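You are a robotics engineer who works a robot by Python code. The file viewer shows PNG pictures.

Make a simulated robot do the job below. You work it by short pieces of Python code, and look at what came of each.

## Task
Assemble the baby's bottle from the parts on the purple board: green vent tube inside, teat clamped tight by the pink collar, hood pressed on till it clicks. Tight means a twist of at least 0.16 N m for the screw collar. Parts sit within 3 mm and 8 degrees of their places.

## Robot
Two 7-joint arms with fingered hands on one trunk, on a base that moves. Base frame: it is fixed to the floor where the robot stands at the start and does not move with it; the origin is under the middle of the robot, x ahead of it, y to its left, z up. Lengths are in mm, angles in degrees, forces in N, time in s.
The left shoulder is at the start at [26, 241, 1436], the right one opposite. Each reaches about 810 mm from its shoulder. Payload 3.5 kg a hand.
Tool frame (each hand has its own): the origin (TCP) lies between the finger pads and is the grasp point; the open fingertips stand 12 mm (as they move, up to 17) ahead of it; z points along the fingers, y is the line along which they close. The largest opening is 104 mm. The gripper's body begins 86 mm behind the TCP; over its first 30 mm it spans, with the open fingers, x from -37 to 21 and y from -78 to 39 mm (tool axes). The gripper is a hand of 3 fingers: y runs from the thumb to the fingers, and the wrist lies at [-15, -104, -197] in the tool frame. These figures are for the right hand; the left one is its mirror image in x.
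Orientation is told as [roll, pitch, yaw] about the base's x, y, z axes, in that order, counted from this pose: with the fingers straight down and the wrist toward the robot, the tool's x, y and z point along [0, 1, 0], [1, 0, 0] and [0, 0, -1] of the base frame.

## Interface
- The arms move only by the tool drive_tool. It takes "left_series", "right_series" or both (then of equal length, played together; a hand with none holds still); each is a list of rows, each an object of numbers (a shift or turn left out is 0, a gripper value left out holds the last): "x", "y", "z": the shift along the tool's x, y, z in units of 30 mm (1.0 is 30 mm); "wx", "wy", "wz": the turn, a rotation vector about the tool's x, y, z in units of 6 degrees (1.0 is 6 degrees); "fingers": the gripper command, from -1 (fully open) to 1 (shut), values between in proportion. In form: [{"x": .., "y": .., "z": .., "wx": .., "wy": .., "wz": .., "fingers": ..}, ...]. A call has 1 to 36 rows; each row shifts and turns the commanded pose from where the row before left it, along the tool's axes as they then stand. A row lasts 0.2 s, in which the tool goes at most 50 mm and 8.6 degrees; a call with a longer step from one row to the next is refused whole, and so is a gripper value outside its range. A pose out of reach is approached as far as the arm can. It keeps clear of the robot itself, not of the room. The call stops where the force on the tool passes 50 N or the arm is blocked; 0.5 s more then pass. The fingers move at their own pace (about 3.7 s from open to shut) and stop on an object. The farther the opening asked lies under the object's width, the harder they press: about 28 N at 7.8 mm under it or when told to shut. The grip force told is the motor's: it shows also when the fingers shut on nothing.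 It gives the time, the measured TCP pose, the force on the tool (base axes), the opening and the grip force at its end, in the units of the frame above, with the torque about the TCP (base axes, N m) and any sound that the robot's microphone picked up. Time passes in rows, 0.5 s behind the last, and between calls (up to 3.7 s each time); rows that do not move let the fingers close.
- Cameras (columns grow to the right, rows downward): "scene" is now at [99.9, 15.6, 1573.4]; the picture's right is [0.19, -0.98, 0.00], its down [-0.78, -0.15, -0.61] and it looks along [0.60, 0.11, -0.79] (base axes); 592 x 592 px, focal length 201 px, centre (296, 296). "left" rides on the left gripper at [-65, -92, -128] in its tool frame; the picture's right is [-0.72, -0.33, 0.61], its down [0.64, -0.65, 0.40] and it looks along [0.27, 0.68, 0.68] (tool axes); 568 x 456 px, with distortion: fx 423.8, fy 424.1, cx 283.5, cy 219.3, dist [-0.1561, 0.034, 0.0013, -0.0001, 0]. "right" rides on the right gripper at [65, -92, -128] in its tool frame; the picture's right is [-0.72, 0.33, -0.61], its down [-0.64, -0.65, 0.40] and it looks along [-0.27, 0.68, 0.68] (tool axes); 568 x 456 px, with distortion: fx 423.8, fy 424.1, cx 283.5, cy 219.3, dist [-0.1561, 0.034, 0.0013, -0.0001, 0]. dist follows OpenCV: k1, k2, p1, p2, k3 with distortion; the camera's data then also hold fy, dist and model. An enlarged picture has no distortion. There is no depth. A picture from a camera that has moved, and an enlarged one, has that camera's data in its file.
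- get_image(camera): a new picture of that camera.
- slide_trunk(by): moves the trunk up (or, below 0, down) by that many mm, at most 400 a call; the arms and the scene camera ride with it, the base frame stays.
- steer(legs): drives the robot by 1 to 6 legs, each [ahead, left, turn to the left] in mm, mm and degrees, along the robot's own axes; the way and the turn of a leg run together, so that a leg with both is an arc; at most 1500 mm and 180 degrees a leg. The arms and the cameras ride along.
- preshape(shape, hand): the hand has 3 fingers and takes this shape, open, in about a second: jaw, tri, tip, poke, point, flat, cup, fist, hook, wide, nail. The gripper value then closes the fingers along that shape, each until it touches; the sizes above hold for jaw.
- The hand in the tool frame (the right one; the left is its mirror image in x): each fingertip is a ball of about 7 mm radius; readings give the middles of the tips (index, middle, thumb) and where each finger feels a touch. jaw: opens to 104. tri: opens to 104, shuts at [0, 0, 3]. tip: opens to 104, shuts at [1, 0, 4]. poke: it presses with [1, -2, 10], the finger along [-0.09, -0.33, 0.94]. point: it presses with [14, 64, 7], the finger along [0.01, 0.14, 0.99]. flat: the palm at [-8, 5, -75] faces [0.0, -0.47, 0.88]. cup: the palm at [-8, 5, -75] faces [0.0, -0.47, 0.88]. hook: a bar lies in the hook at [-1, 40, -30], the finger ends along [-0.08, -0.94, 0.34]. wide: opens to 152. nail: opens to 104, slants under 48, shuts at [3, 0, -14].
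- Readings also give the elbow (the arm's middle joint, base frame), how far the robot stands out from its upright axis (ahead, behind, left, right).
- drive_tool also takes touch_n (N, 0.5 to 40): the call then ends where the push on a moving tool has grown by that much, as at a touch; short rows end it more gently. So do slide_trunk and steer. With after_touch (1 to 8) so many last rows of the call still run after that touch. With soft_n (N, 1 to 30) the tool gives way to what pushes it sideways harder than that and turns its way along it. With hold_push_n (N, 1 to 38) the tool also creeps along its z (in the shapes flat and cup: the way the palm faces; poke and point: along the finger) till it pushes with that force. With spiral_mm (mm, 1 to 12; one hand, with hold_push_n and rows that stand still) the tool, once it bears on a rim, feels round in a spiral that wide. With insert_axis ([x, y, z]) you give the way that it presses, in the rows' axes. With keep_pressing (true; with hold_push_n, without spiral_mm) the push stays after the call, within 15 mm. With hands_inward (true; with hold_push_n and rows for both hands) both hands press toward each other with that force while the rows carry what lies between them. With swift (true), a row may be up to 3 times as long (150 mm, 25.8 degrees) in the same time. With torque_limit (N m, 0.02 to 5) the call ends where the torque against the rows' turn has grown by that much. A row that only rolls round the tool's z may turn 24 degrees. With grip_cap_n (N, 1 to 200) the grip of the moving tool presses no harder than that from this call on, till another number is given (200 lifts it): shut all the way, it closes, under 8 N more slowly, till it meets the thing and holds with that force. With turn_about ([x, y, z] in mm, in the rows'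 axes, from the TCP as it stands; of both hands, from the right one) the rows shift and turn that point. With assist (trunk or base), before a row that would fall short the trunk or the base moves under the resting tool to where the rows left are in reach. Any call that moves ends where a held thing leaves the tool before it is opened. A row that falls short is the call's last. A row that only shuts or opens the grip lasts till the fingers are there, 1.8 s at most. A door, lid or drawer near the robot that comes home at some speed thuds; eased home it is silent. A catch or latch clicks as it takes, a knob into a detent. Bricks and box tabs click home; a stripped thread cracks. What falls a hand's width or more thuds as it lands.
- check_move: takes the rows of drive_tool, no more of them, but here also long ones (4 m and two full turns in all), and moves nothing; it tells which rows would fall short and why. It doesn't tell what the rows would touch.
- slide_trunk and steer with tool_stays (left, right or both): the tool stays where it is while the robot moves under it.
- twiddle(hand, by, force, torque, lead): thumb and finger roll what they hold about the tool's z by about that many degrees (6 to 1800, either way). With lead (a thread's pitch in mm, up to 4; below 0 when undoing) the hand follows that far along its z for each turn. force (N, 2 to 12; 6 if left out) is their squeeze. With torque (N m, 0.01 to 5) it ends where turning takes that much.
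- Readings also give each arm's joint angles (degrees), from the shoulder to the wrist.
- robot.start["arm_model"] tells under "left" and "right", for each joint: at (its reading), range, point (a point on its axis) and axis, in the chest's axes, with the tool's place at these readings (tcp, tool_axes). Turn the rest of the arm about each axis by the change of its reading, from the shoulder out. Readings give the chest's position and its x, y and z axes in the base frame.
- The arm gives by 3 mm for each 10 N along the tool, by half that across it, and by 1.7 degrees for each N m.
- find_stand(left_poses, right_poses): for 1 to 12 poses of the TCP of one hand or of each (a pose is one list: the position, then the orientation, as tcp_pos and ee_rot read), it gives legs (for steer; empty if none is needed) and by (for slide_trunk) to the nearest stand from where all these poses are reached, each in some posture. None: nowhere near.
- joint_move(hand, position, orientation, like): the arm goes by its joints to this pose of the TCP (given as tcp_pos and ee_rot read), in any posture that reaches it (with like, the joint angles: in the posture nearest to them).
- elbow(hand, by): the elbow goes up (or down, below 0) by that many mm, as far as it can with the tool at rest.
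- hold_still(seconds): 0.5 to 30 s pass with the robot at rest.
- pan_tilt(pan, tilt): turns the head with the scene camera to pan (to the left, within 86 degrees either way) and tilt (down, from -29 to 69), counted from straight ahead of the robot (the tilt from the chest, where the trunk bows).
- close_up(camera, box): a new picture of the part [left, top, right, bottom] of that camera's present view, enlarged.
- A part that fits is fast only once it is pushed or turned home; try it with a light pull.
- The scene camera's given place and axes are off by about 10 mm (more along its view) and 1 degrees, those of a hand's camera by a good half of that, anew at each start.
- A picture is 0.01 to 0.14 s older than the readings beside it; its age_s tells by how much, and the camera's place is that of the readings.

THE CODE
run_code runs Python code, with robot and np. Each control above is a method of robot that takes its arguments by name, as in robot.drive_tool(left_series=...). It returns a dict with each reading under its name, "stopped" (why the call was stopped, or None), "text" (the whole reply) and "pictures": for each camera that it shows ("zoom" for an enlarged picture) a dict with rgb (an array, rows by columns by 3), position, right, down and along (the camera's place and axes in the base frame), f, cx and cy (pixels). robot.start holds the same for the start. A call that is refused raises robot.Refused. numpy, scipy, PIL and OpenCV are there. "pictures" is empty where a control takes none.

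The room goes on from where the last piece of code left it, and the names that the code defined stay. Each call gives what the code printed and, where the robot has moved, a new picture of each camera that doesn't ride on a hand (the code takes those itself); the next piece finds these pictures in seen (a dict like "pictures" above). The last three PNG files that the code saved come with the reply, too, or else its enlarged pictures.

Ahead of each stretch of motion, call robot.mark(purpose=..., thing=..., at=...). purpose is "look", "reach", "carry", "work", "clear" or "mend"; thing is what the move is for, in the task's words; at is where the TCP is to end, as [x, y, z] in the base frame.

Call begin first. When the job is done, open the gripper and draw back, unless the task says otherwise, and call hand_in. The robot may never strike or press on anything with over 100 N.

Request:
begin()

```text
The code runs in /workdir/runs/start0.
clock: 0.0
left_tcp_pos: [400.9, 296.0, 1131.7]
left_ee_rot: [0.0, 0.0, 0.0]
left_wrist_force: [-1.4, 0.9, -0.5]
left_ft_torque: [-0.04, 0.02, 0.02]
left_finger_gap: 103.8
left_gripper_force: 0.0
left_shape: jaw
left_fingertips: [[-5.7, 58.0, 3.3], [10.7, 59.1, 4.5], [0.3, -59.2, 1.5]]
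left_joint angles: [5.4, 32.3, -1.9, 129.7, 25.6, -91.7, 21.3]
left_elbow: [76.3, 400.9, 1182.0]
right_tcp_pos: [397.2, -100.8, 1184.8]
right_ee_rot: [0.0, 0.0, 0.0]
right_wrist_force: [0.5, -0.3, 0.2]
right_ft_torque: [0.05, 0.01, -0.03]
right_finger_gap: 103.8
right_gripper_force: 0.1
right_shape: jaw
right_fingertips: [[5.5, 57.6, 3.1], [-10.4, 58.8, 4.2], [0.1, -59.3, 1.7]]
right_joint angles: [21.4, -0.9, -27.9, 129.6, -9.3, -115.1, 22.7]
right_elbow: [152.8, -222.2, 1160.0]
trunk travel left (down, up): [-530.0, 224.0]
robot x, y, heading: [0.4, -3.3, -0.2]
stands out: [476.0, 240.0, 472.0, 300.0]
chest position: [4.9, 1.2, 1436.0]
chest axes: [[0.9999, 0.0, -0.0156], [0.0, 1.0, 0.0], [0.0156, 0.0, 0.9999]]
head pan, tilt: [10.7, 52.2]
at 0 s; pictures: scene
```

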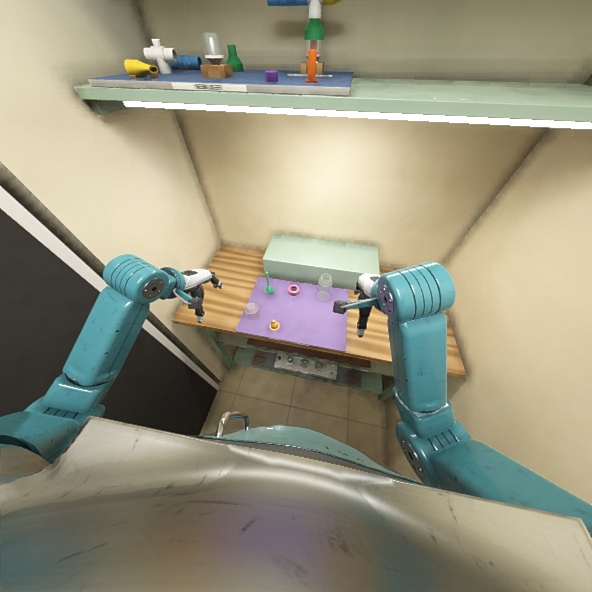

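```python
from PIL import Image
print(robot.start.keys())
print(robot.start['arm_model'])
r=robot.close_up(camera='scene',box=[230,245,350,365])
z0=r['pictures']['zoom']
print({k:v for k,v in z0.items() if k!='rgb'}, z0['rgb'].shape)
Image.fromarray(z0['rgb']).save('z0.png')
for c in ['left','right']:
    r=robot.get_image(camera=c)
    p=r['pictures'][c]
    print({k:v for k,v in p.items() if k!='rgb'})
    Image.fromarray(p['rgb']).save(c+'0.png')
    globals()[c+'0']=p
```

```text
dict_keys(['stopped', 'text', 'clock', 'left_tcp_pos', 'left_ee_rot', 'left_wrist_force', 'left_ft_torque', 'left_finger_gap', 'left_gripper_force', 'left_shape', 'left_fingertips', 'left_joint angles', 'left_elbow', 'right_tcp_pos', 'right_ee_rot', 'right_wrist_force', 'right_ft_torque', 'right_finger_gap', 'right_gripper_force', 'right_shape', 'right_fingertips', 'right_joint angles', 'right_elbow', 'trunk travel left (down, up)', 'robot x, y, heading', 'stands out', 'chest position', 'chest axes', 'head pan, tilt', 'pictures', 'arm_model'])
{'left': {'at': [5.35, 32.27, -1.9, 129.67, 25.6, -91.7, 21.26], 'range': [[-66.0, 170.0], [-23.0, 147.0], [-147.0, 147.0], [2.0, 144.0], [-164.0, 164.0], [-115.0, 115.0], [-172.0, 172.0]], 'point': [[20.0, 173.5, 0.0], [20.0, 240.5, 0.0], [27.1, 288.8, -76.2], [72.4, 400.7, -251.7], [156.3, 379.7, -215.9], [292.0, 311.1, -103.2], [325.8, 311.1, -146.6]], 'axis': [[0.0, -1.0, 0.0], [0.9956, 0.0, 0.0933], [-0.0789, -0.5339, 0.8419], [0.0167, -0.8451, -0.5344], [-0.7169, 0.3624, -0.5956], [-0.2861, -0.932, -0.2227], [-0.6142, 0.0, 0.7892]], 'slides': [False, False, False, False, False, False, False], 'tcp': [399.5, 296.0, -298.8], 'tool_axes': [[0.0, 1.0, 0.0], [0.9999, 0.0, 0.0156], [0.0156, 0.0, -0.9999]]}, 'right': {'at': [21.45, -0.93, -27.88, 129.61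, -9.3, -115.13, 22.72], 'range': [[-66.0, 170.0], [-23.0, 147.0], [-147.0, 147.0], [2.0, 144.0], [-164.0, 164.0], [-115.0, 115.0], [-172.0, 172.0]], 'point': [[20.0, -173.5, 0.0], [20.0, -240.5, 0.0], [53.1, -239.0, -84.2], [153.8, -222.2, -271.2], [212.5, -182.1, -210.2], [287.9, -115.9, -49.7], [321.7, -115.9, -93.1]], 'axis': [[0.0, -1.0, 0.0], [-0.9307, 0.0, -0.3657], [0.3656, 0.0163, -0.9306], [0.4404, -0.8839, 0.1576], [0.3987, 0.3498, 0.8478], [0.3046, -0.9224, 0.2374], [0.6139, -0.0004, -0.7894]], 'slides': [False, False, False, False, False, False, False], 'tcp': [395.4, -100.9, -245.4], 'tool_axes': [[0.0003, 1.0, -0.0003], [0.9999, -0.0003, 0.0152], [0.0152, -0.0003, -0.9999]]}}
{'position': array([  99.9,   15.6, 1573.4]), 'right': array([ 0.1858, -0.9826,  0.    ]), 'down': array([-0.7766, -0.1469, -0.6126]), 'along': array([ 0.6019,  0.1138, -0.7904]), 'f': 992.4, 'cx': 325.6, 'cy': 251.6, 'age_s': 0.08} (592, 592, 3)
{'position': array([ 308.5,  231. , 1258.5]), 'right': array([-0.3266, -0.7193, -0.6131]), 'down': array([-0.652 ,  0.641 , -0.4048]), 'along': array([ 0.6842,  0.2675, -0.6785]), 'f': 423.8, 'cx': 283.5, 'cy': 219.3, 'fy': 424.1, 'dist': array([-1.561e-01,  3.400e-02,  1.300e-03, -1.000e-04,  0.000e+00]), 'model': 'radial', 'age_s': 0.087}
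{'position': array([ 303.4,  -36.5, 1313.5]), 'right': array([ 0.3269, -0.7194,  0.6129]), 'down': array([-0.6521, -0.6411, -0.4046]), 'along': array([ 0.6841, -0.2674, -0.6786]), 'f': 423.8, 'cx': 283.5, 'cy': 219.3, 'fy': 424.1, 'dist': array([-1.561e-01,  3.400e-02,  1.300e-03, -1.000e-04,  0.000e+00]), 'model': 'radial', 'age_s': 0.101}
at 0 s; pictures: z0.png, left0.png, right0.png
```

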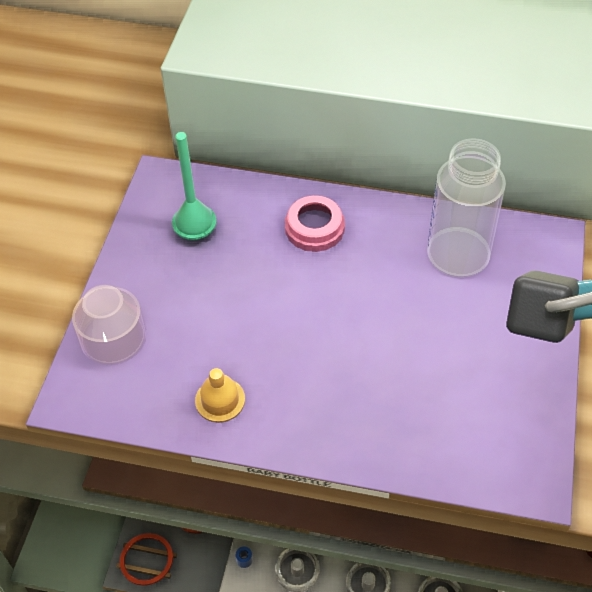

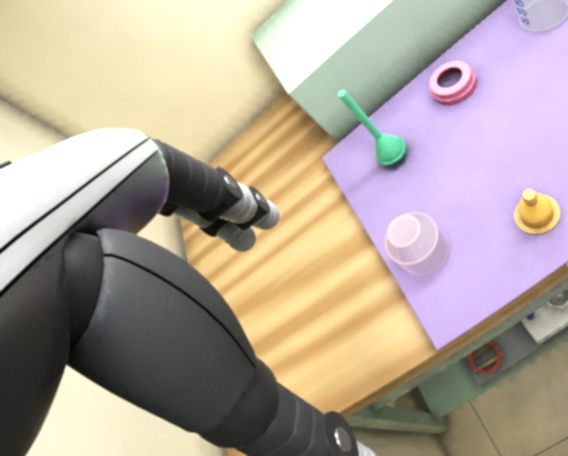

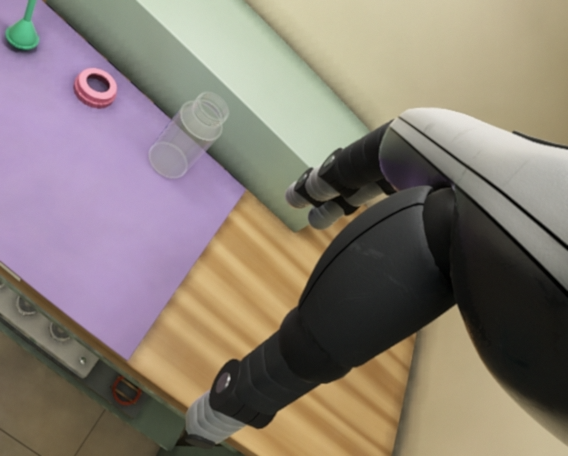

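```python
import cv2
def zoom(cam,box,name=None):
    r=robot.close_up(camera=cam,box=[float(b) for b in box])
    p=r['pictures']['zoom']
    if name: Image.fromarray(p['rgb']).save(name+'.png')
    return p
def zc(cam,u,v,h,name=None): return zoom(cam,[u-h,v-h,u+h,v+h],name)
S={}
for n,(u,v) in dict(vent=(269,283),collar=(294,290),bottle=(324,287),hood=(252,310),teat=(274,325)).items():
    S[n]=zc('scene',u,v,20)
def mosaic(ps,name,cols=3,size=None):
    ims=[p['rgb'] if isinstance(p,dict) else p for p in ps]
    h=max(i.shape[0] for i in ims); w=max(i.shape[1] for i in ims)
    rows=(len(ims)+cols-1)//cols
    M=np.zeros((rows*h,cols*w,3),np.uint8)
    for k,i in enumerate(ims):
        M[(k//cols)*h:(k//cols)*h+i.shape[0],(k%cols)*w:(k%cols)*w+i.shape[1]]=i
    Image.fromarray(M).save(name+'.png')
mosaic(list(S.values()),'S')
L={}
for n,(u,v) in dict(vent=(372,128),collar=(453,82),hood=(417,243),teat=(520,212)).items():
    L[n]=zc('left',u,v,47)
mosaic(list(L.values()),'L',2)
R={}
for n,(u,v,h) in dict(vent=(47,47,47),collar=(95,88,47),bottle=(188,135,55)).items():
    R[n]=zc('right',u,v,h)
mosaic(list(R.values()),'R',2)
for D in (S,L,R):
    for n,p in D.items(): print(n,p['rgb'].shape,p['f'],p['cx'],p['cy'],p['along'])
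```

```text
vent (592, 592, 3) 2977.2 695.6 488.4 [ 0.6019  0.1138 -0.7904]
collar (592, 592, 3) 2977.2 325.6 384.8 [ 0.6019  0.1138 -0.7904]
bottle (592, 592, 3) 2977.2 -118.4 429.2 [ 0.6019  0.1138 -0.7904]
hood (592, 592, 3) 2977.2 947.2 88.8 [ 0.6019  0.1138 -0.7904]
teat (592, 592, 3) 2977.2 621.6 -133.2 [ 0.6019  0.1138 -0.7904]
vent (453, 568, 3) 1944.1 -133.4 657.0 [ 0.6842  0.2675 -0.6785]
collar (453, 568, 3) 1796.1 -476.8 844.0 [ 0.6842  0.2675 -0.6785]
hood (453, 568, 3) 1978.2 -355.2 112.5 [ 0.6842  0.2675 -0.6785]
teat (453, 568, 3) 1891.6 -837.1 263.4 [ 0.6842  0.2675 -0.6785]
vent (453, 568, 3) 1643.5 1290.8 963.0 [ 0.6841 -0.2674 -0.6786]
collar (453, 568, 3) 1788.2 1129.4 817.9 [ 0.6841 -0.2674 -0.6786]
bottle (453, 568, 3) 1662.3 670.4 568.1 [ 0.6841 -0.2674 -0.6786]
at 0 s; pictures: S.png, L.png, R.png
```

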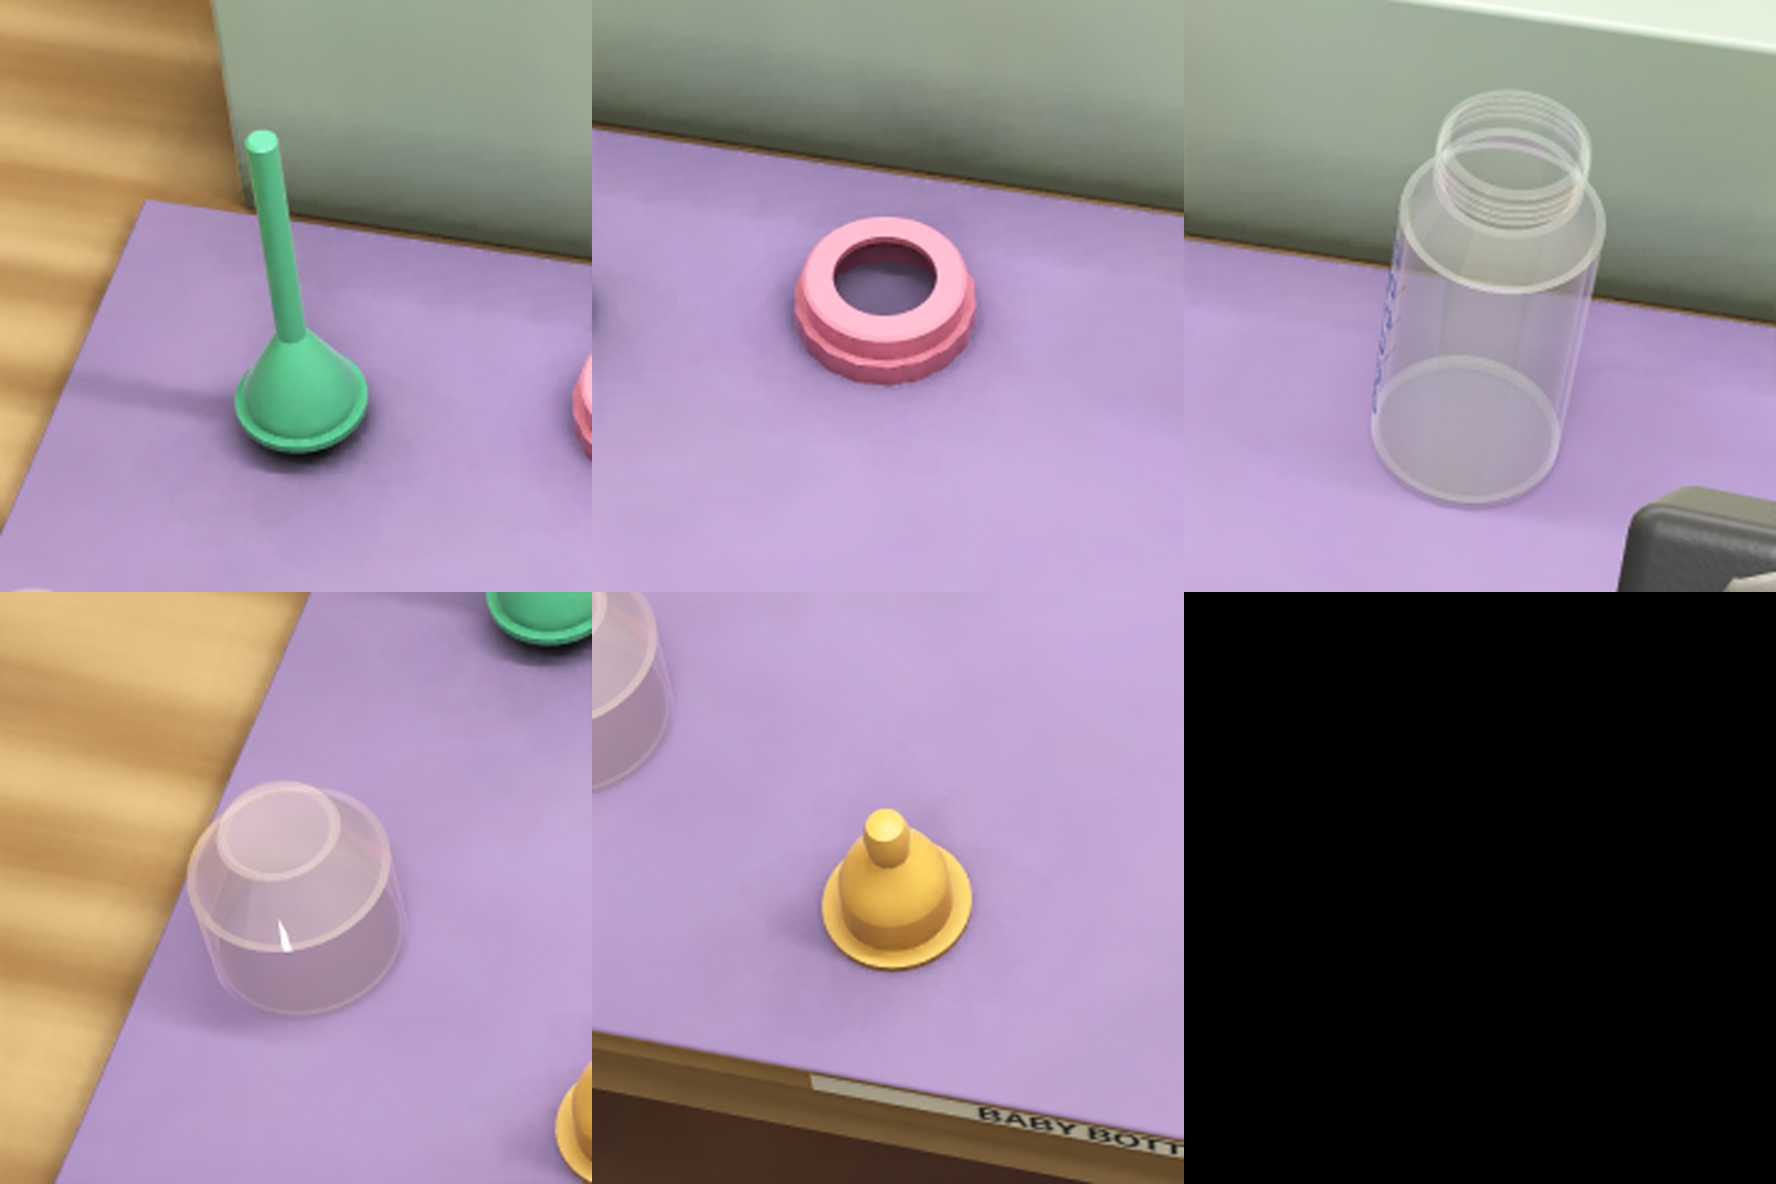

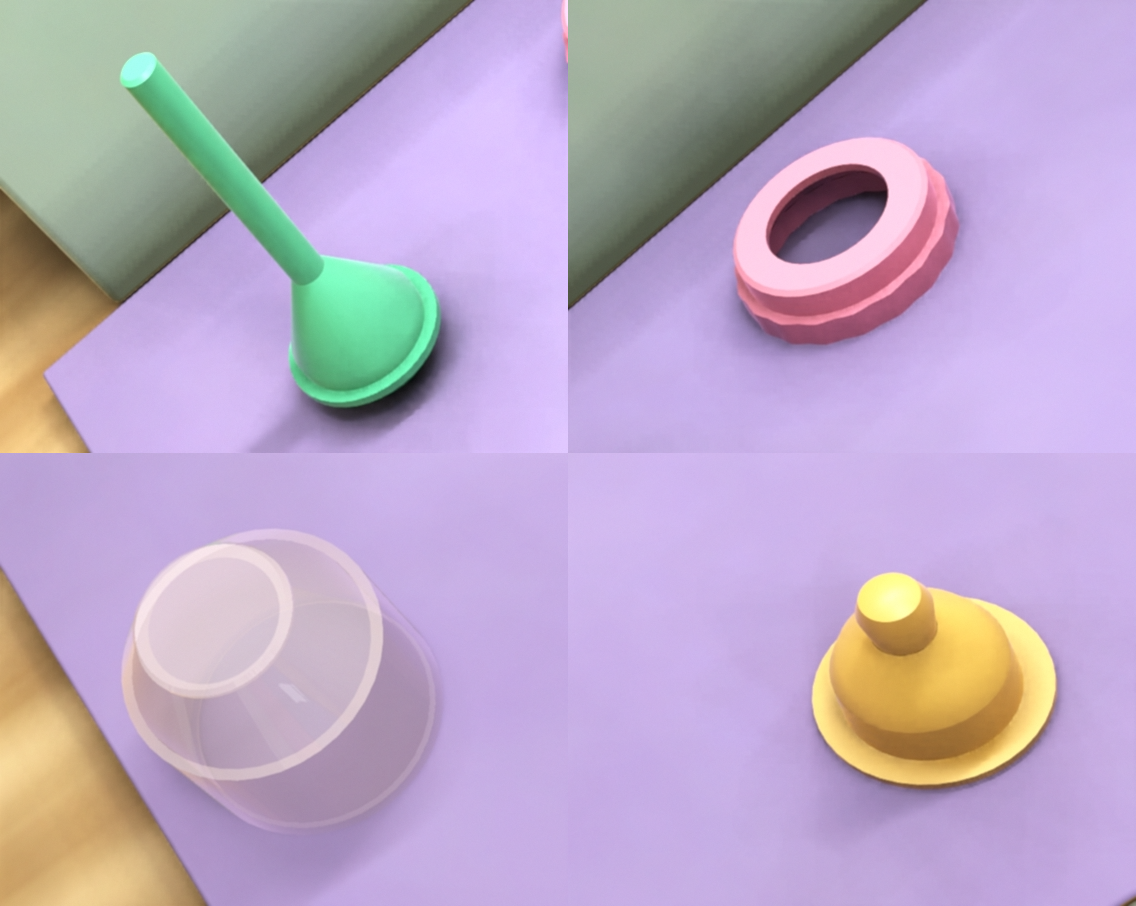

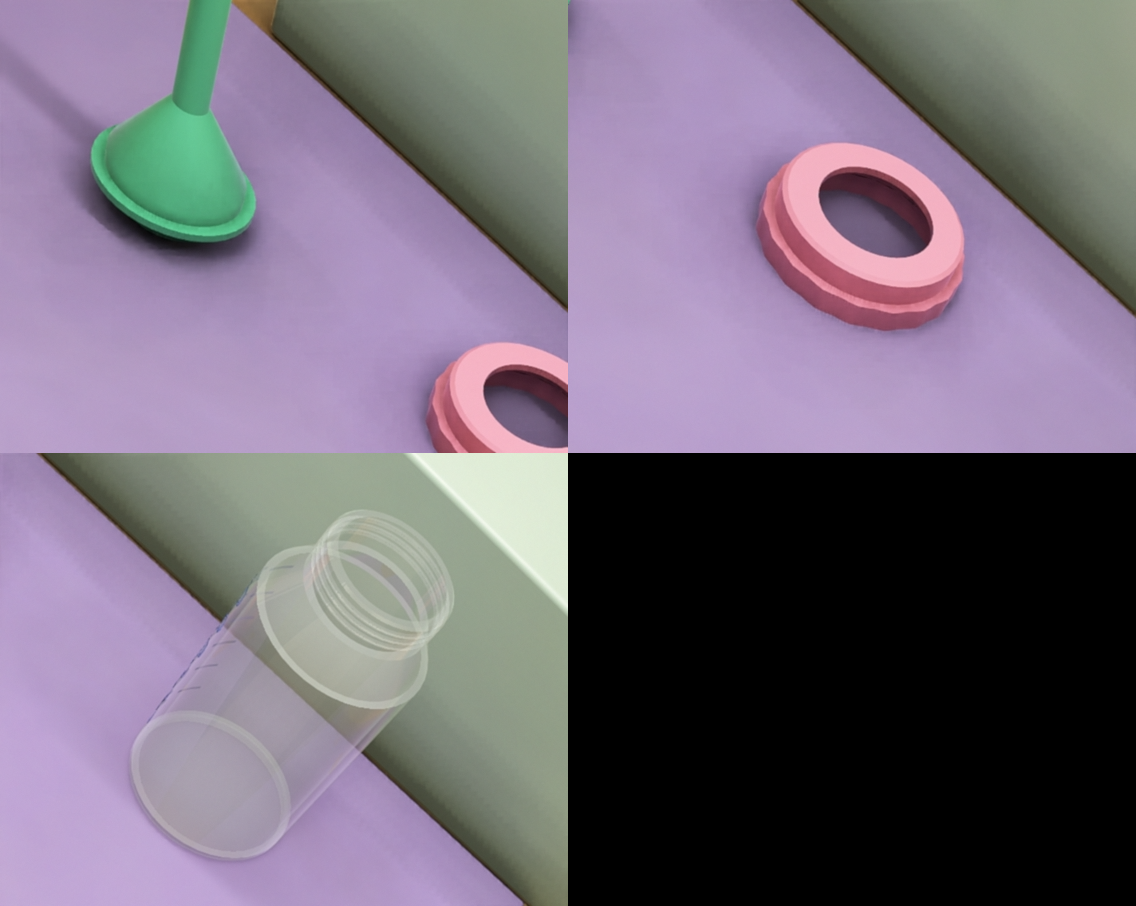

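```python
from scipy.spatial.transform import Rotation as Rot
from scipy.optimize import least_squares
np.set_printoptions(precision=2,suppress=True,linewidth=150)
def ray(p,u,v):
    if 'dist' in p and p['dist'] is not None:
        K=np.array([[p['f'],0,p['cx']],[0,p['fy'],p['cy']],[0,0,1]])
        x,y=cv2.undistortPoints(np.array([[[u,v]]],float),K,np.array(p['dist']))[0,0]
    else:
        x=(u-p['cx'])/p['f'];y=(v-p['cy'])/p['f']
    d=p['along']+x*p['right']+y*p['down']
    return np.array(p['position'],float),d/np.linalg.norm(d)
def proj(p,X):
    X=np.atleast_2d(X)-p['position']
    c=np.stack([X@p['right'],X@p['down'],X@p['along']],1)
    if 'dist' in p and p['dist'] is not None:
        K=np.array([[p['f'],0,p['cx']],[0,p['fy'],p['cy']],[0,0,1]])
        return cv2.projectPoints(c,np.zeros(3),np.zeros(3),K,np.array(p['dist']))[0][:,0]
    return np.stack([p['cx']+p['f']*c[:,0]/c[:,2],p['cy']+p['f']*c[:,1]/c[:,2]],1)
def tri(obs):
    A=np.zeros((3,3));b=np.zeros(3);rs=[]
    for p,u,v in obs:
        o,d=ray(p,u,v);M=np.eye(3)-np.outer(d,d);A+=M;b+=M@o;rs.append((o,M))
    X=np.linalg.solve(A,b)
    return X,[round(float(np.linalg.norm(M@(X-o))),1) for o,M in rs]
def onz(p,u,v,z):
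    o,d=ray(p,u,v);return o+d*(z-o[2])/d[2]
F=dict(
 fl=[('s',S['vent'],146,200),('l',L['vent'],45,373)],
 nl=[('s',z0,27,425),('l',left0,437,349)],
 fr=[('s',z0,584,221),('r',right0,245,190)],
 nr=[('s',z0,570,524),('r',right0,129,361)],
 vtip=[('s',S['vent'],262,141),('l',L['vent'],139,69)],
 vneck=[('s',S['vent'],291,332),('l',L['vent'],307,268),('r',R['vent'],192,104)],
 vfl=[('s',S['vent'],302,398),('l',L['vent'],363,334),('r',R['vent'],174,178)],
 col=[('s',S['collar'],293,276),('l',L['collar'],259,214),('r',R['collar'],308,212)],
 teat=[('s',S['teat'],293,233),('l',L['teat'],321,144)],
 teatb=[('s',S['teat'],305,310),('l',L['teat'],366,236)],
 hood=[('s',S['hood'],279,238),('l',L['hood'],214,167)],
 btop=[('s',S['bottle'],330,144),('r',R['bottle'],386,118)],
 bbot=[('s',S['bottle'],282,432),('r',R['bottle'],210,334)],
)
for n,o in F.items(): print(n,*tri([x[1:] for x in o]))
def adj(p,e):
    q=dict(p);Rm=Rot.from_rotvec(np.radians(e[3:])).as_matrix()
    q['position']=p['position']+e[:3]
    for k in('right','down','along'):q[k]=Rm@p[k]
    return q
names=list(F)
def res(x):
    E={c:x[6*i:6*i+6] for i,c in enumerate('slr')}
    P=x[18:].reshape(-1,3);r=[]
    for n,X in zip(names,P):
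        for c,p,u,v in F[n]:
            o,d=ray(adj(p,E[c]),u,v)
            r+=list(np.cross(d,X-o)/0.5)
    for c,s in zip('slr',(1,.55,.55)):
        r+=list(E[c][:3]/(7*s))+list(E[c][3:]/(0.7*s))
    D=dict(zip(names,P))
    zb=D['fl'][2]
    for n,dz in(('nl',0),('fr',0),('nr',0),('bbot',1),('teatb',2)): r.append((D[n][2]-zb-dz)/0.7)
    for a,b in(('btop','bbot'),('vtip','vfl'),('vneck','vfl'),('teat','teatb')): r+=list((D[a]-D[b])[:2]/0.4)
    return np.array(r)
x0=np.concatenate([np.zeros(18)]+[tri([x[1:] for x in F[n]])[0] for n in names])
sol=least_squares(res,x0)
print(sol.cost);print(sol.x[:18].reshape(3,6))
for n,X in zip(names,sol.x[18:].reshape(-1,3)):print(n,X)
```

```text
fl [647.61 279.43 951.72] [0.9, 0.9]
nl [427.72 308.46 879.93] [11.0, 11.0]
fr [ 450.61  -62.76 1168.3 ] [6.9, 6.9]
nr [ 482.66 -143.31  737.94] [12.2, 12.2]
vtip [ 599.12  221.31 1034.7 ] [0.5, 0.5]
vneck [658.18 224.66 909.43] [21.5, 5.0, 17.5]
vfl [657.49 224.75 880.04] [21.3, 4.9, 17.8]
col [670.86 116.66 893.9 ] [19.0, 2.8, 18.1]
teat [464.87 165.72 937.22] [7.0, 7.0]
teatb [464.82 165.37 899.28] [7.3, 7.3]
hood [487.64 255.77 975.2 ] [6.7, 6.7]
btop [ 621.35  -11.99 1039.83] [14.0, 14.0]
bbot [648.79 -12.71 897.83] [16.6, 16.6]
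19.55600242705974
[[ 8.17 -8.24  1.29  0.13 -0.57 -1.27]
 [ 5.35 -0.2  -1.66 -0.04 -0.25  0.66]
 [-7.82  2.69  1.27  0.24  0.27 -0.09]]
fl [753.87 298.93 862.87]
nl [449.6  308.14 862.69]
fr [ 738.97 -132.88  862.81]
nr [ 436.45 -124.6   862.87]
vtip [669.31 223.23 986.15]
vneck [669.4  223.28 905.97]
vfl [669.28 223.36 875.78]
col [689.37 114.37 881.9 ]
teat [496.24 159.36 905.16]
teatb [496.18 159.3  865.  ]
hood [542.47 264.26 914.13]
btop [682.13 -19.77 988.72]
bbot [682.12 -20.01 863.9 ]
at 0 s; pictures: none, as the robot has not moved
```

```python
R0=np.array([[0,1,0],[1,0,0],[0,0,-1.]]).T
def rpy2R(e): return Rot.from_euler('xyz',e,degrees=True).as_matrix()@R0
def R2rpy(Rm): return Rot.from_matrix(Rm@R0.T).as_euler('xyz',degrees=True)
def pose(r,h): return np.array(r[h+'_tcp_pos'],float),rpy2R(r[h+'_ee_rot'])
def tips(r,h):
    p,Rm=pose(r,h);return p+np.array(r[h+'_fingertips'])@Rm.T
st=robot.start
sc0=st['pictures']['scene']
def draw(p,pts=(),circ=(),lines=(),col=(255,0,0)):
    im=p['rgb'].copy()
    for X in pts:
        u=proj(p,X)[0];cv2.drawMarker(im,(int(round(u[0])),int(round(u[1]))),col,cv2.MARKER_CROSS,9,1)
    for X,rr in circ:
        u=proj(p,X)[0];d=(X-p['position'])@p['along']
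        cv2.circle(im,(int(u[0]),int(u[1])),int(p['f']*rr/d),col,1)
    for Ls in lines:
        u=proj(p,Ls);cv2.polylines(im,[np.round(u*16).astype(np.int32)],False,col,1,cv2.LINE_AA,4)
    return im
TZ={};ims=[]
for h in('left','right'):
    T=tips(st,h)
    for nm,X in(('f',(T[0]+T[1])/2),('t',T[2])):
        u=proj(sc0,X)[0]
        TZ['s',h,nm]=p=zc('scene',u[0],u[1],20)
        ims.append(draw(p,T,[(t,7) for t in T]));print(h,nm,proj(p,T))
mosaic(ims,'A',2)
ims=[]
for h,p0 in(('left',left0),('right',right0)):
    T=tips(st,h)
    for nm,X in(('f',(T[0]+T[1])/2),('t',T[2])):
        u=proj(p0,X)[0];print(u)
        TZ['h',h,nm]=p=zc(h,u[0],min(u[1],395),60)
        ims.append(draw(p,T,[(t,7) for t in T]));print(h,nm,proj(p,T))
mosaic(ims,'B',2)
```

```text
left f [[332.47 301.48]
 [259.68 290.32]
 [ 39.98 772.47]]
left t [[ 588.47 -175.12]
 [ 515.68 -186.28]
 [ 295.98  295.87]]
right f [[248.78 289.66]
 [341.65 301.74]
 [304.99 887.03]]
right t [[ 239.88 -300.94]
 [ 332.75 -288.86]
 [ 296.09  296.43]]
[247.78 214.78]
left f [[ 327.46  187.33]
 [ 245.15  265.32]
 [ 678.69 1141.48]]
[349.53 448.23]
left t [[ -36.65 -446.43]
 [-111.17 -375.81]
 [ 281.35  417.43]]
[316.69 213.74]
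right f [[ 241.63  189.56]
 [ 321.68  263.87]
 [-116.96 1122.74]]
[213.32 442.79]
right t [[ 611.32 -447.53]
 [ 683.69 -380.35]
 [ 287.11  396.16]]
at 0 s; pictures: A.png, B.png
```

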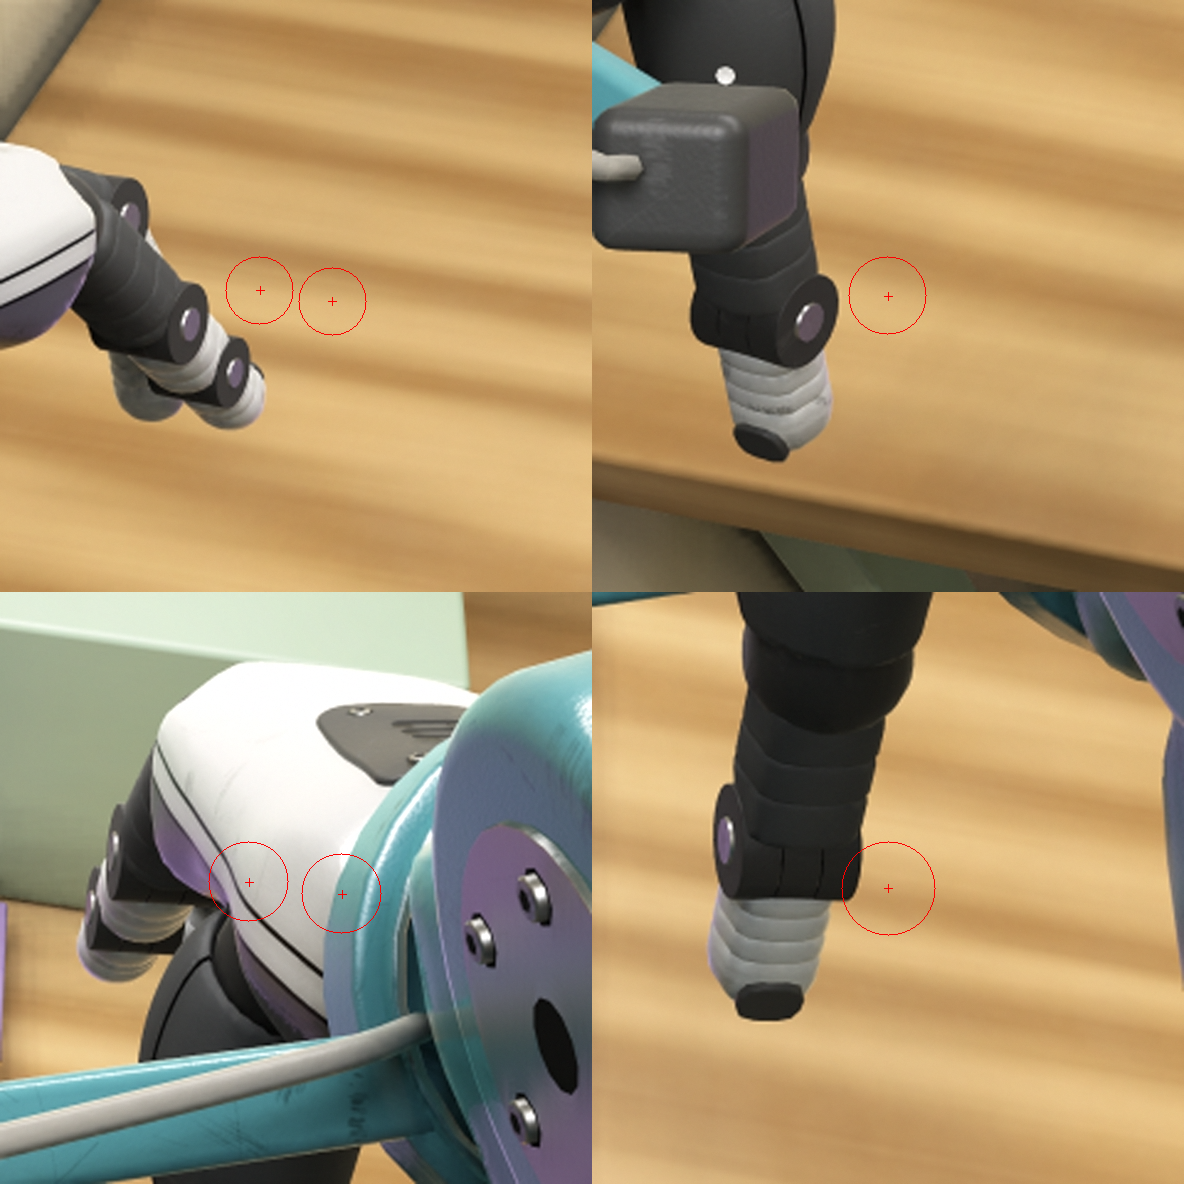

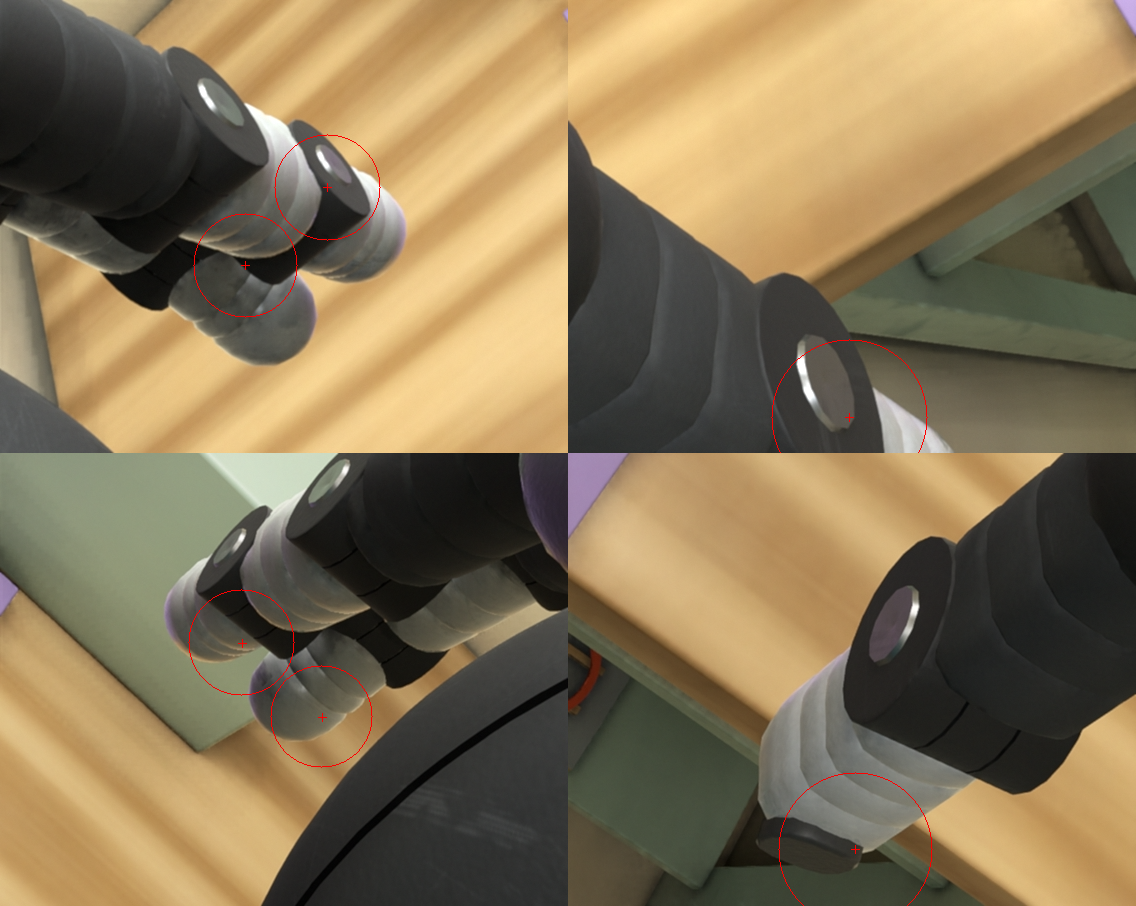

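```python
def adj(p,e):
    q=dict(p);C=np.stack([p['right'],p['down'],p['along']],1)
    U,_,Vt=np.linalg.svd(C);C=U@Vt
    q['position']=p['position']+C@e[:3]
    C2=C@Rot.from_rotvec(np.radians(e[3:])).as_matrix()
    q['right'],q['down'],q['along']=C2.T
    return q
TL,TR=tips(st,'left'),tips(st,'right')
KN=[('s',TZ['s','left','f'],229,394,TL[0],1),('s',TZ['s','left','f'],150,385,TL[1],1),('s',TZ['s','left','t'],188,410,TL[2],1.5),
('s',TZ['s','right','f'],120,350,TR[0],1),('s',TZ['s','right','t'],176,373,TR[2],1.5),
('l',TZ['h','left','f'],352,228,TL[0],.8),('l',TZ['h','left','f'],263,312,TL[1],.8),
('r',TZ['h','right','f'],217,156,TR[0],.8),('r',TZ['h','right','f'],301,236,TR[1],.8),('r',TZ['h','right','t'],267,332,TR[2],1.5)]
def res(x):
    E={c:x[6*i:6*i+6] for i,c in enumerate('slr')}
    P=x[18:].reshape(-1,3);r=[]
    for n,X in zip(names,P):
        for c,p,u,v in F[n]:
            o,d=ray(adj(p,E[c]),u,v)
            r+=list(np.cross(d,X-o)/(1.2 if n in('nl','fr','nr') else 0.5))
    for c,p,u,v,X,s in KN:
        o,d=ray(adj(p,E[c]),u,v);r+=list(np.cross(d,X-o)/s)
    for c,s in zip('slr',(1,.55,.55)):
        r+=list(E[c][:3]/(9*s))+list(E[c][3:]/(0.9*s))
    D=dict(zip(names,P))
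    zb=D['fl'][2]
    for n,dz in(('nl',0),('fr',0),('nr',0),('bbot',1),('teatb',2)): r.append((D[n][2]-zb-dz)/0.7)
    for a,b in(('btop','bbot'),('vtip','vfl'),('vneck','vfl'),('teat','teatb')): r+=list((D[a]-D[b])[:2]/0.4)
    return np.array(r)
sol=least_squares(res,sol.x)
print(sol.cost);print(sol.x[:18].reshape(3,6))
cov=np.linalg.inv(sol.jac.T@sol.jac);sd=np.sqrt(np.diag(cov))
print(sd[:18].reshape(3,6))
for n,X,s in zip(names,sol.x[18:].reshape(-1,3),sd[18:].reshape(-1,3)):print(n,X,s)
E={c:sol.x[6*i:6*i+6] for i,c in enumerate('slr')}
zw=zoom('scene',[160,200,480,520],'zw')
zb=zoom('scene',[250,210,390,350],'zb')
```

```text
16.101522167357462
[[10.81 -7.43 -2.68  0.72  0.96  1.08]
 [-1.74 -6.08  6.96 -0.12 -0.46 -0.38]
 [ 4.2   3.43 -5.22 -0.19 -0.42  0.16]]
[[2.32 2.64 1.42 0.27 0.2  0.13]
 [1.16 1.03 2.76 0.23 0.26 0.21]
 [1.05 1.22 2.08 0.28 0.23 0.15]]
fl [765.46 299.04 857.71] [5.53 2.33 4.96]
nl [455.95 309.03 857.66] [3.04 2.25 5.01]
fr [ 749.37 -140.08  857.7 ] [5.63 2.4  5.  ]
nr [ 441.56 -131.27  857.71] [2.87 1.88 5.  ]
vtip [678.73 222.29 983.11] [4.3  1.5  3.78]
vneck [678.86 222.34 901.74] [4.31 1.57 4.39]
vfl [678.73 222.43 871.09] [4.31 1.56 4.64]
col [699.7  111.67 876.45] [4.74 1.27 4.9 ]
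teat [503.05 157.94 900.35] [3.17 1.08 4.56]
teatb [502.98 157.88 859.75] [3.18 1.11 4.91]
hood [550.04 264.26 909.93] [3.79 1.75 5.01]
btop [691.76 -24.94 985.62] [4.88 1.22 4.01]
bbot [691.75 -25.18 858.7 ] [4.87 1.32 5.  ]
at 0 s; pictures: zw.png, zb.png
```

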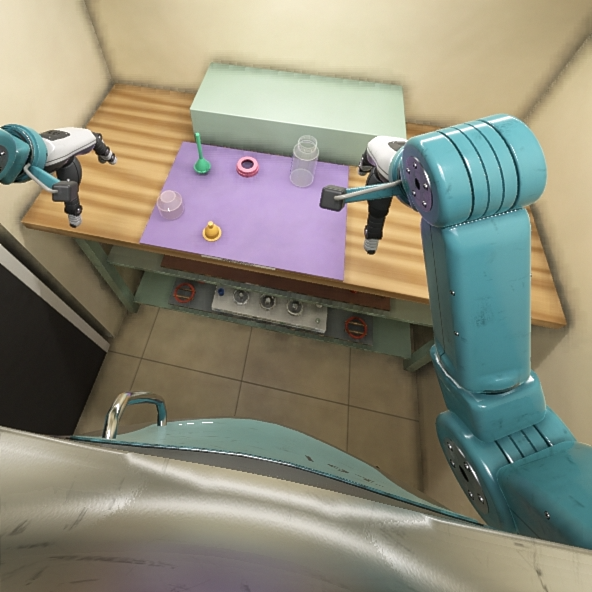

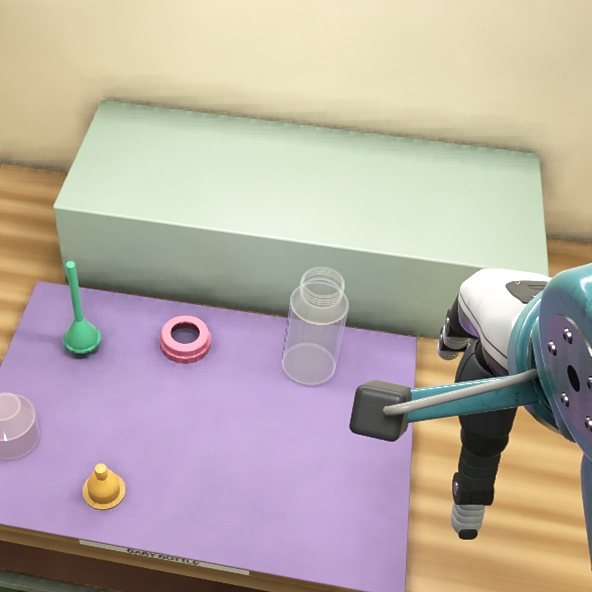

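```python
A=lambda p,c:adj(p,E[c])
print('box top FL',tri([(A(zb,'s'),55,208),(A(left0,'l'),252,37)]))
print('box bot FL',tri([(A(S['vent'],'s'),244,203),(A(L['vent'],'l'),118,302)]))
print('box bot FR',onz(A(right0,'r'),296,230,855))
for uv in[(22,222),(566,325),(112,84)]:print('table',onz(A(zw,'s'),*uv,854))
for uv in[(108,351),(80,420),(418,375),(422,480),(133,312),(412,370)]:print('floor',onz(A(zw,'s'),*uv,0))
for uv in[(75,87),(592,107),(178,113),(545,128)]:
    o,d=ray(A(sc0,'s'),*uv);print('shelf',[o+d*(x-o[0])/d[0] for x in(600,700,950)])
AM=st['arm_model']
def fk(h,q,full=False):
    m=AM[h];Rm=np.eye(3);t=np.zeros(3);P=[];Ax=[]
    for i in range(7):
        a=np.array(m['axis'][i]);a=a/np.linalg.norm(a);p=np.array(m['point'][i])
        P.append(Rm@p+t);Ax.append(Rm@a)
        th=np.radians(q[i]-m['at'][i]);K=np.array([[0,-a[2],a[1]],[a[2],0,-a[0]],[-a[1],a[0],0]])
        Ri=np.eye(3)+np.sin(th)*K+(1-np.cos(th))*K@K
        t=t+Rm@(p-Ri@p);Rm=Rm@Ri
    X=Rm@np.array(m['tcp'])+t;RR=Rm@np.array(m['tool_axes']).T
    return (X,RR,np.array(P),np.array(Ax)) if full else (X,RR)
X,RR,P,Ax=fk('left',AM['left']['at'],True)
print(P,np.linalg.norm(P[3]-P[1]),np.linalg.norm(P[5]-P[3]),RR.T@(P[5]-X),RR.T@Ax[6])
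print(robot.find_stand(left_poses=[[692,-25,990,0,0,-30],[692,-25,990,0,0,-100],[692,-25,990,0,0,40],[700,112,868,0,0,0],[503,158,885,0,0,0]]))
```

```text
box top FL (array([ 649.7 ,  231.01, 1096.45]), [19.2, 19.2])
box bot FL (array([777.78, 269.54, 848.43]), [0.2, 0.2])
box bot FR [ 759.39 -246.74  855.  ]
table [464.19 592.   854.  ]
table [ 420.23 -548.78  854.  ]
table [973.14 586.31 854.  ]
floor [389.73 624.99   0.  ]
floor [155.78 632.21   0.  ]
floor [ 499.59 -576.23    0.  ]
floor [ 180.72 -553.84    0.  ]
floor [551.93 582.06   0.  ]
floor [ 513.7 -555.4    0. ]
shelf [array([ 600.  ,  529.58, 1525.19]), array([ 700.  ,  635.63, 1514.08]), array([ 950.  ,  900.75, 1486.3 ])]
shelf [array([ 600.  , -380.69, 1518.82]), array([ 700.  , -458.93, 1506.42]), array([ 950.  , -654.53, 1475.42])]
shelf [array([ 600.  ,  326.27, 1492.24]), array([ 700.  ,  391.16, 1474.46]), array([ 950.  ,  553.38, 1430.  ])]
shelf [array([ 600.  , -338.42, 1491.73]), array([ 700.  , -408.11, 1473.84]), array([ 950.  , -582.32, 1429.13])]
[[  20.   173.5    0. ]
 [  20.   240.5    0. ]
 [  27.1  288.8  -76.2]
 [  72.4  400.7 -251.7]
 [ 156.3  379.7 -215.9]
 [ 292.   311.1 -103.2]
 [ 325.8  311.1 -146.6]] 302.9235712188802 279.82953739732335 [  15.1  -104.44 -197.26] [ 0.  -0.6 -0.8]
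{'stopped': None, 'text': 'legs: [[300.0, -150.0, 0.0]]\nby: 0.0', 'legs': [[300.0, -150.0, 0.0]], 'by': 0.0, 'pictures': {}}
at 0 s; pictures: scene
```

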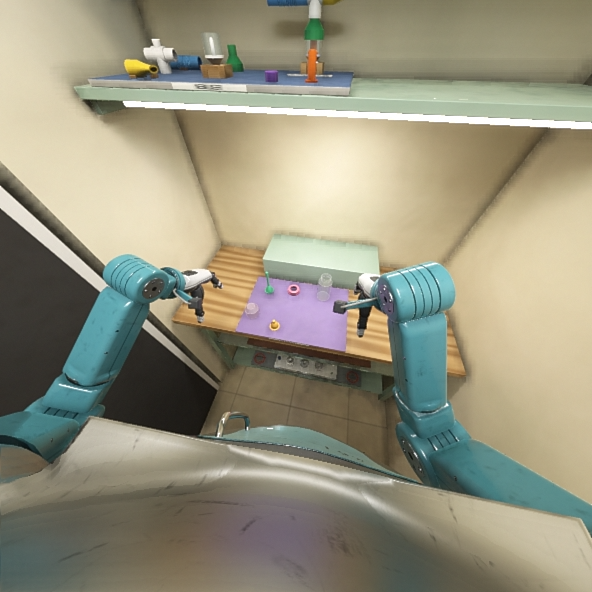

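```python
print('box top FL',tri([(A(zb,'s'),55,208),(A(left0,'l'),289,93)]))
def ik(h,Xc,Rc,q0,it=60,mid=0.05):
    q=np.array(q0,float);rg=np.array(AM[h]['range']);lo,hi=rg.T
    pref=np.array([20,30,0,90,0,0,0.]);W=np.array([.3,1,.6,.2,.3,.5,.2])
    for k in range(it):
        X,RR,P,Ax=fk(h,q,True)
        e=np.concatenate([(Xc-X)/200,Rot.from_matrix(Rc@RR.T).as_rotvec()])
        J=np.concatenate([np.cross(Ax,X-P).T/200,Ax.T])
        Ji=J.T@np.linalg.inv(J@J.T+1e-3*np.eye(6))
        g=W*(pref-q)*mid+1.0*(np.maximum(0,lo+12-q)-np.maximum(0,q-hi+12))
        if k>it-8:g*=0
        dq=np.degrees(Ji@e)+(np.eye(7)-Ji@J)@g
        dq*=min(1,20/(np.abs(dq).max()+1e-9))
        q=np.clip(q+dq,lo,hi)
    X,RR,P,Ax=fk(h,q,True)
    return q,np.linalg.norm(Xc-X),np.degrees(np.linalg.norm(Rot.from_matrix(Rc@RR.T).as_rotvec())),P
def down(yaw): return rpy2R([0,0,yaw])
def side(psi,tilt,xup):
    c,s=np.cos(np.radians(psi)),np.sin(np.radians(psi));t=np.radians(tilt)
    z=np.array([c*np.cos(t),s*np.cos(t),-np.sin(t)]);x=np.array([c*np.sin(t),s*np.sin(t),np.cos(t)])*(1 if xup else -1)
    return np.stack([x,np.cross(z,x),z],1)
def test(h,poses,ch,q=None):
    q=AM[h]['at'] if q is None else q
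    for n,X,Rm in poses:
        q,e,a,P=ik(h,np.array(X)-ch,Rm,q)
        print(f'{n:10s}',np.round(q),round(e,1),round(a,1),'elbow',np.round(P[3]+ch),'wrist',np.round(P[5]+ch))
for ch in([185,-50,1290],[185,-50,1220]):
    ch=np.array(ch,float);print(ch)
    test('left',[('vent',[679,222,913],side(-75,12,False)),('ventflip',[692,-25,1005],side(-10,-12,True)),('teat',[503,158,890],down(-20)),('collar',[700,112,868],down(-20))]+[(f'scr{y}',[692,-25,985],down(y)) for y in(0,30,60,80,0,-30,-60,-90,-110,-130)]+[('hood',[550,264,890],down(-20))],ch)
    test('right',[(f'bot{p}',[692,-25,915],side(p,15,True)) for p in(30,50,70)],ch)
```

```text
box top FL (array([779.1 , 268.1 , 963.46]), [0.5, 0.5])
[ 185.  -50. 1290.]
vent       [  9.  17.  14.  67. 100. -56. -12.] 0.0 0.0 elbow [ 275.  288. 1012.] wrist [527. 384. 939.]
ventflip   [   1.  -10.   -5.   92.   91.  -44. -172.] 13.9 20.9 elbow [237. 136. 994.] wrist [515. 111. 980.]
teat       [-16.  20.  -7. 132.  19. -75.   0.] 0.0 0.0 elbow [ 155.  292. 1009.] wrist [ 410.  208. 1087.]
collar     [ 23.  15. -23.  87.  21. -66.   2.] 0.0 0.0 elbow [ 346.  257. 1030.] wrist [ 607.  162. 1065.]
scr0       [ 33.  -7. -32.  92.  -8. -92.  31.] 0.0 0.0 elbow [ 387.  138. 1054.] wrist [ 588.  -10. 1182.]
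scr30      [  38.  -12.  -37.   81.  -21. -103.   60.] 0.0 0.0 elbow [ 403.  110. 1075.] wrist [ 594.  -64. 1182.]
scr60      [  48.  -19.  -38.   62.  -22. -114.   90.] 0.0 0.0 elbow [ 427.   78. 1118.] wrist [ 627. -108. 1182.]
scr80      [  62.  -19.  -51.   41.    4. -115.  118.] 6.9 1.8 elbow [ 458.   69. 1175.] wrist [ 659. -125. 1182.]
scr0       [ 40.   2. -43.  92.   3. -93.  43.] 0.0 0.0 elbow [ 414.  180. 1071.] wrist [ 588.  -10. 1182.]
scr-30     [ 40.   7. -38.  92.  23. -82.  13.] 0.0 0.0 elbow [ 415.  210. 1073.] wrist [ 609.   40. 1182.]
scr-60     [ 46.  10. -38.  82.  49. -78. -20.] 0.0 0.0 elbow [ 435.  227. 1097.] wrist [ 653.   73. 1182.]
scr-90     [ 53.   5. -34.  63.  63. -87. -57.] 0.0 0.0 elbow [ 460.  199. 1127.] wrist [ 707.   79. 1182.]
scr-110    [ 60.  -4. -27.  43.  59. -97. -83.] 0.0 0.0 elbow [ 478.  158. 1162.] wrist [ 742.   68. 1182.]
scr-130    [  78.  -14.  -14.    3.   44.  -97. -116.] 11.5 0.9 elbow [ 496.  112. 1256.] wrist [ 759.   49. 1184.]
hood       [ 170.  147.   97.    2.  158. -115. -172.] 524.7 87.0 elbow [ 162.  331. 1025.] wrist [121. 499. 805.]
bot30      [ -3. -23.  -9.  75.  60.  23.  -8.] 71.4 9.6 elbow [ 217. -169. 1013.] wrist [469. -91. 920.]
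bot50      [ -3. -23.  -7.  81.   7.  -5.  49.] 9.7 1.3 elbow [ 220. -170. 1013.] wrist [ 487. -114.  948.]
bot70      [ 10.   4. -29.  80.  34.  -9.  55.] 0.0 0.0 elbow [ 281. -298.  997.] wrist [ 527. -172.  951.]
[ 185.  -50. 1220.]
vent       [  5.  23.  11.  84.  96. -52.   5.] 0.0 0.0 elbow [257. 312. 947.] wrist [527. 384. 939.]
ventflip   [   9.   14.  -29.  104.   89.  -16. -166.] 0.0 0.0 elbow [279. 251. 932.] wrist [517. 112. 979.]
teat       [ -8.  21.  -5. 142.  23. -91.   4.] 0.0 0.0 elbow [192. 298. 937.] wrist [ 410.  208. 1087.]
collar     [ 28.  18. -24.  96.  24. -77.   7.] 0.0 0.0 elbow [365. 271. 976.] wrist [ 607.  162. 1065.]
scr0       [  42.   -6.  -34.   95.   -2. -103.   34.] 0.0 0.0 elbow [ 424.  144. 1016.] wrist [ 588.  -10. 1182.]
scr30      [  44.  -16.  -33.   85.  -23. -112.   54.] 0.0 0.0 elbow [ 420.   93. 1030.] wrist [ 594.  -64. 1182.]
scr60      [  50.  -23.  -28.   66.  -34. -115.   78.] 20.7 3.7 elbow [ 431.   60. 1066.] wrist [ 632.  -99. 1178.]
scr80      [  62.  -23.  -33.   47.  -18. -115.  105.] 39.9 9.7 elbow [ 457.   58. 1116.] wrist [ 664. -118. 1182.]
scr0       [  44.   -3.  -37.   95.    2. -103.   37.] 0.0 0.0 elbow [ 432.  158. 1022.] wrist [ 588.  -10. 1182.]
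scr-30     [ 47.   6. -37.  96.  27. -92.  15.] 0.0 0.0 elbow [ 442.  207. 1032.] wrist [ 609.   40. 1182.]
scr-60     [ 53.  11. -38.  86.  53. -85. -14.] 0.0 0.0 elbow [ 458.  231. 1058.] wrist [ 653.   73. 1182.]
scr-90     [ 59.   6. -35.  67.  67. -93. -50.] 0.0 0.0 elbow [ 476.  205. 1086.] wrist [ 707.   79. 1182.]
scr-110    [  65.   -2.  -29.   49.   65. -103.  -75.] 0.0 0.0 elbow [ 489.  167. 1116.] wrist [ 742.   68. 1182.]
scr-130    [  79.  -12.  -17.   14.   50. -107. -107.] 1.6 0.3 elbow [ 498.  118. 1193.] wrist [ 768.   46. 1183.]
hood       [ -7.  39.   7. 127.  45. -78.  -0.] 0.0 0.0 elbow [205. 383. 986.] wrist [ 457.  314. 1087.]
bot30      [  6. -12. -39.  88. -72. -52. 148.] 0.0 0.0 elbow [ 258. -212.  932.] wrist [471. -32. 952.]
bot50      [ -0. -12. -23.  96. -35. -24. 104.] 0.0 0.0 elbow [ 230. -214.  928.] wrist [ 487. -107.  951.]
bot70      [ 10.   6. -29.  95.  16. -23.  75.] 0.0 0.0 elbow [ 283. -306.  928.] wrist [ 527. -172.  951.]
at 0 s; pictures: none, as the robot has not moved
```

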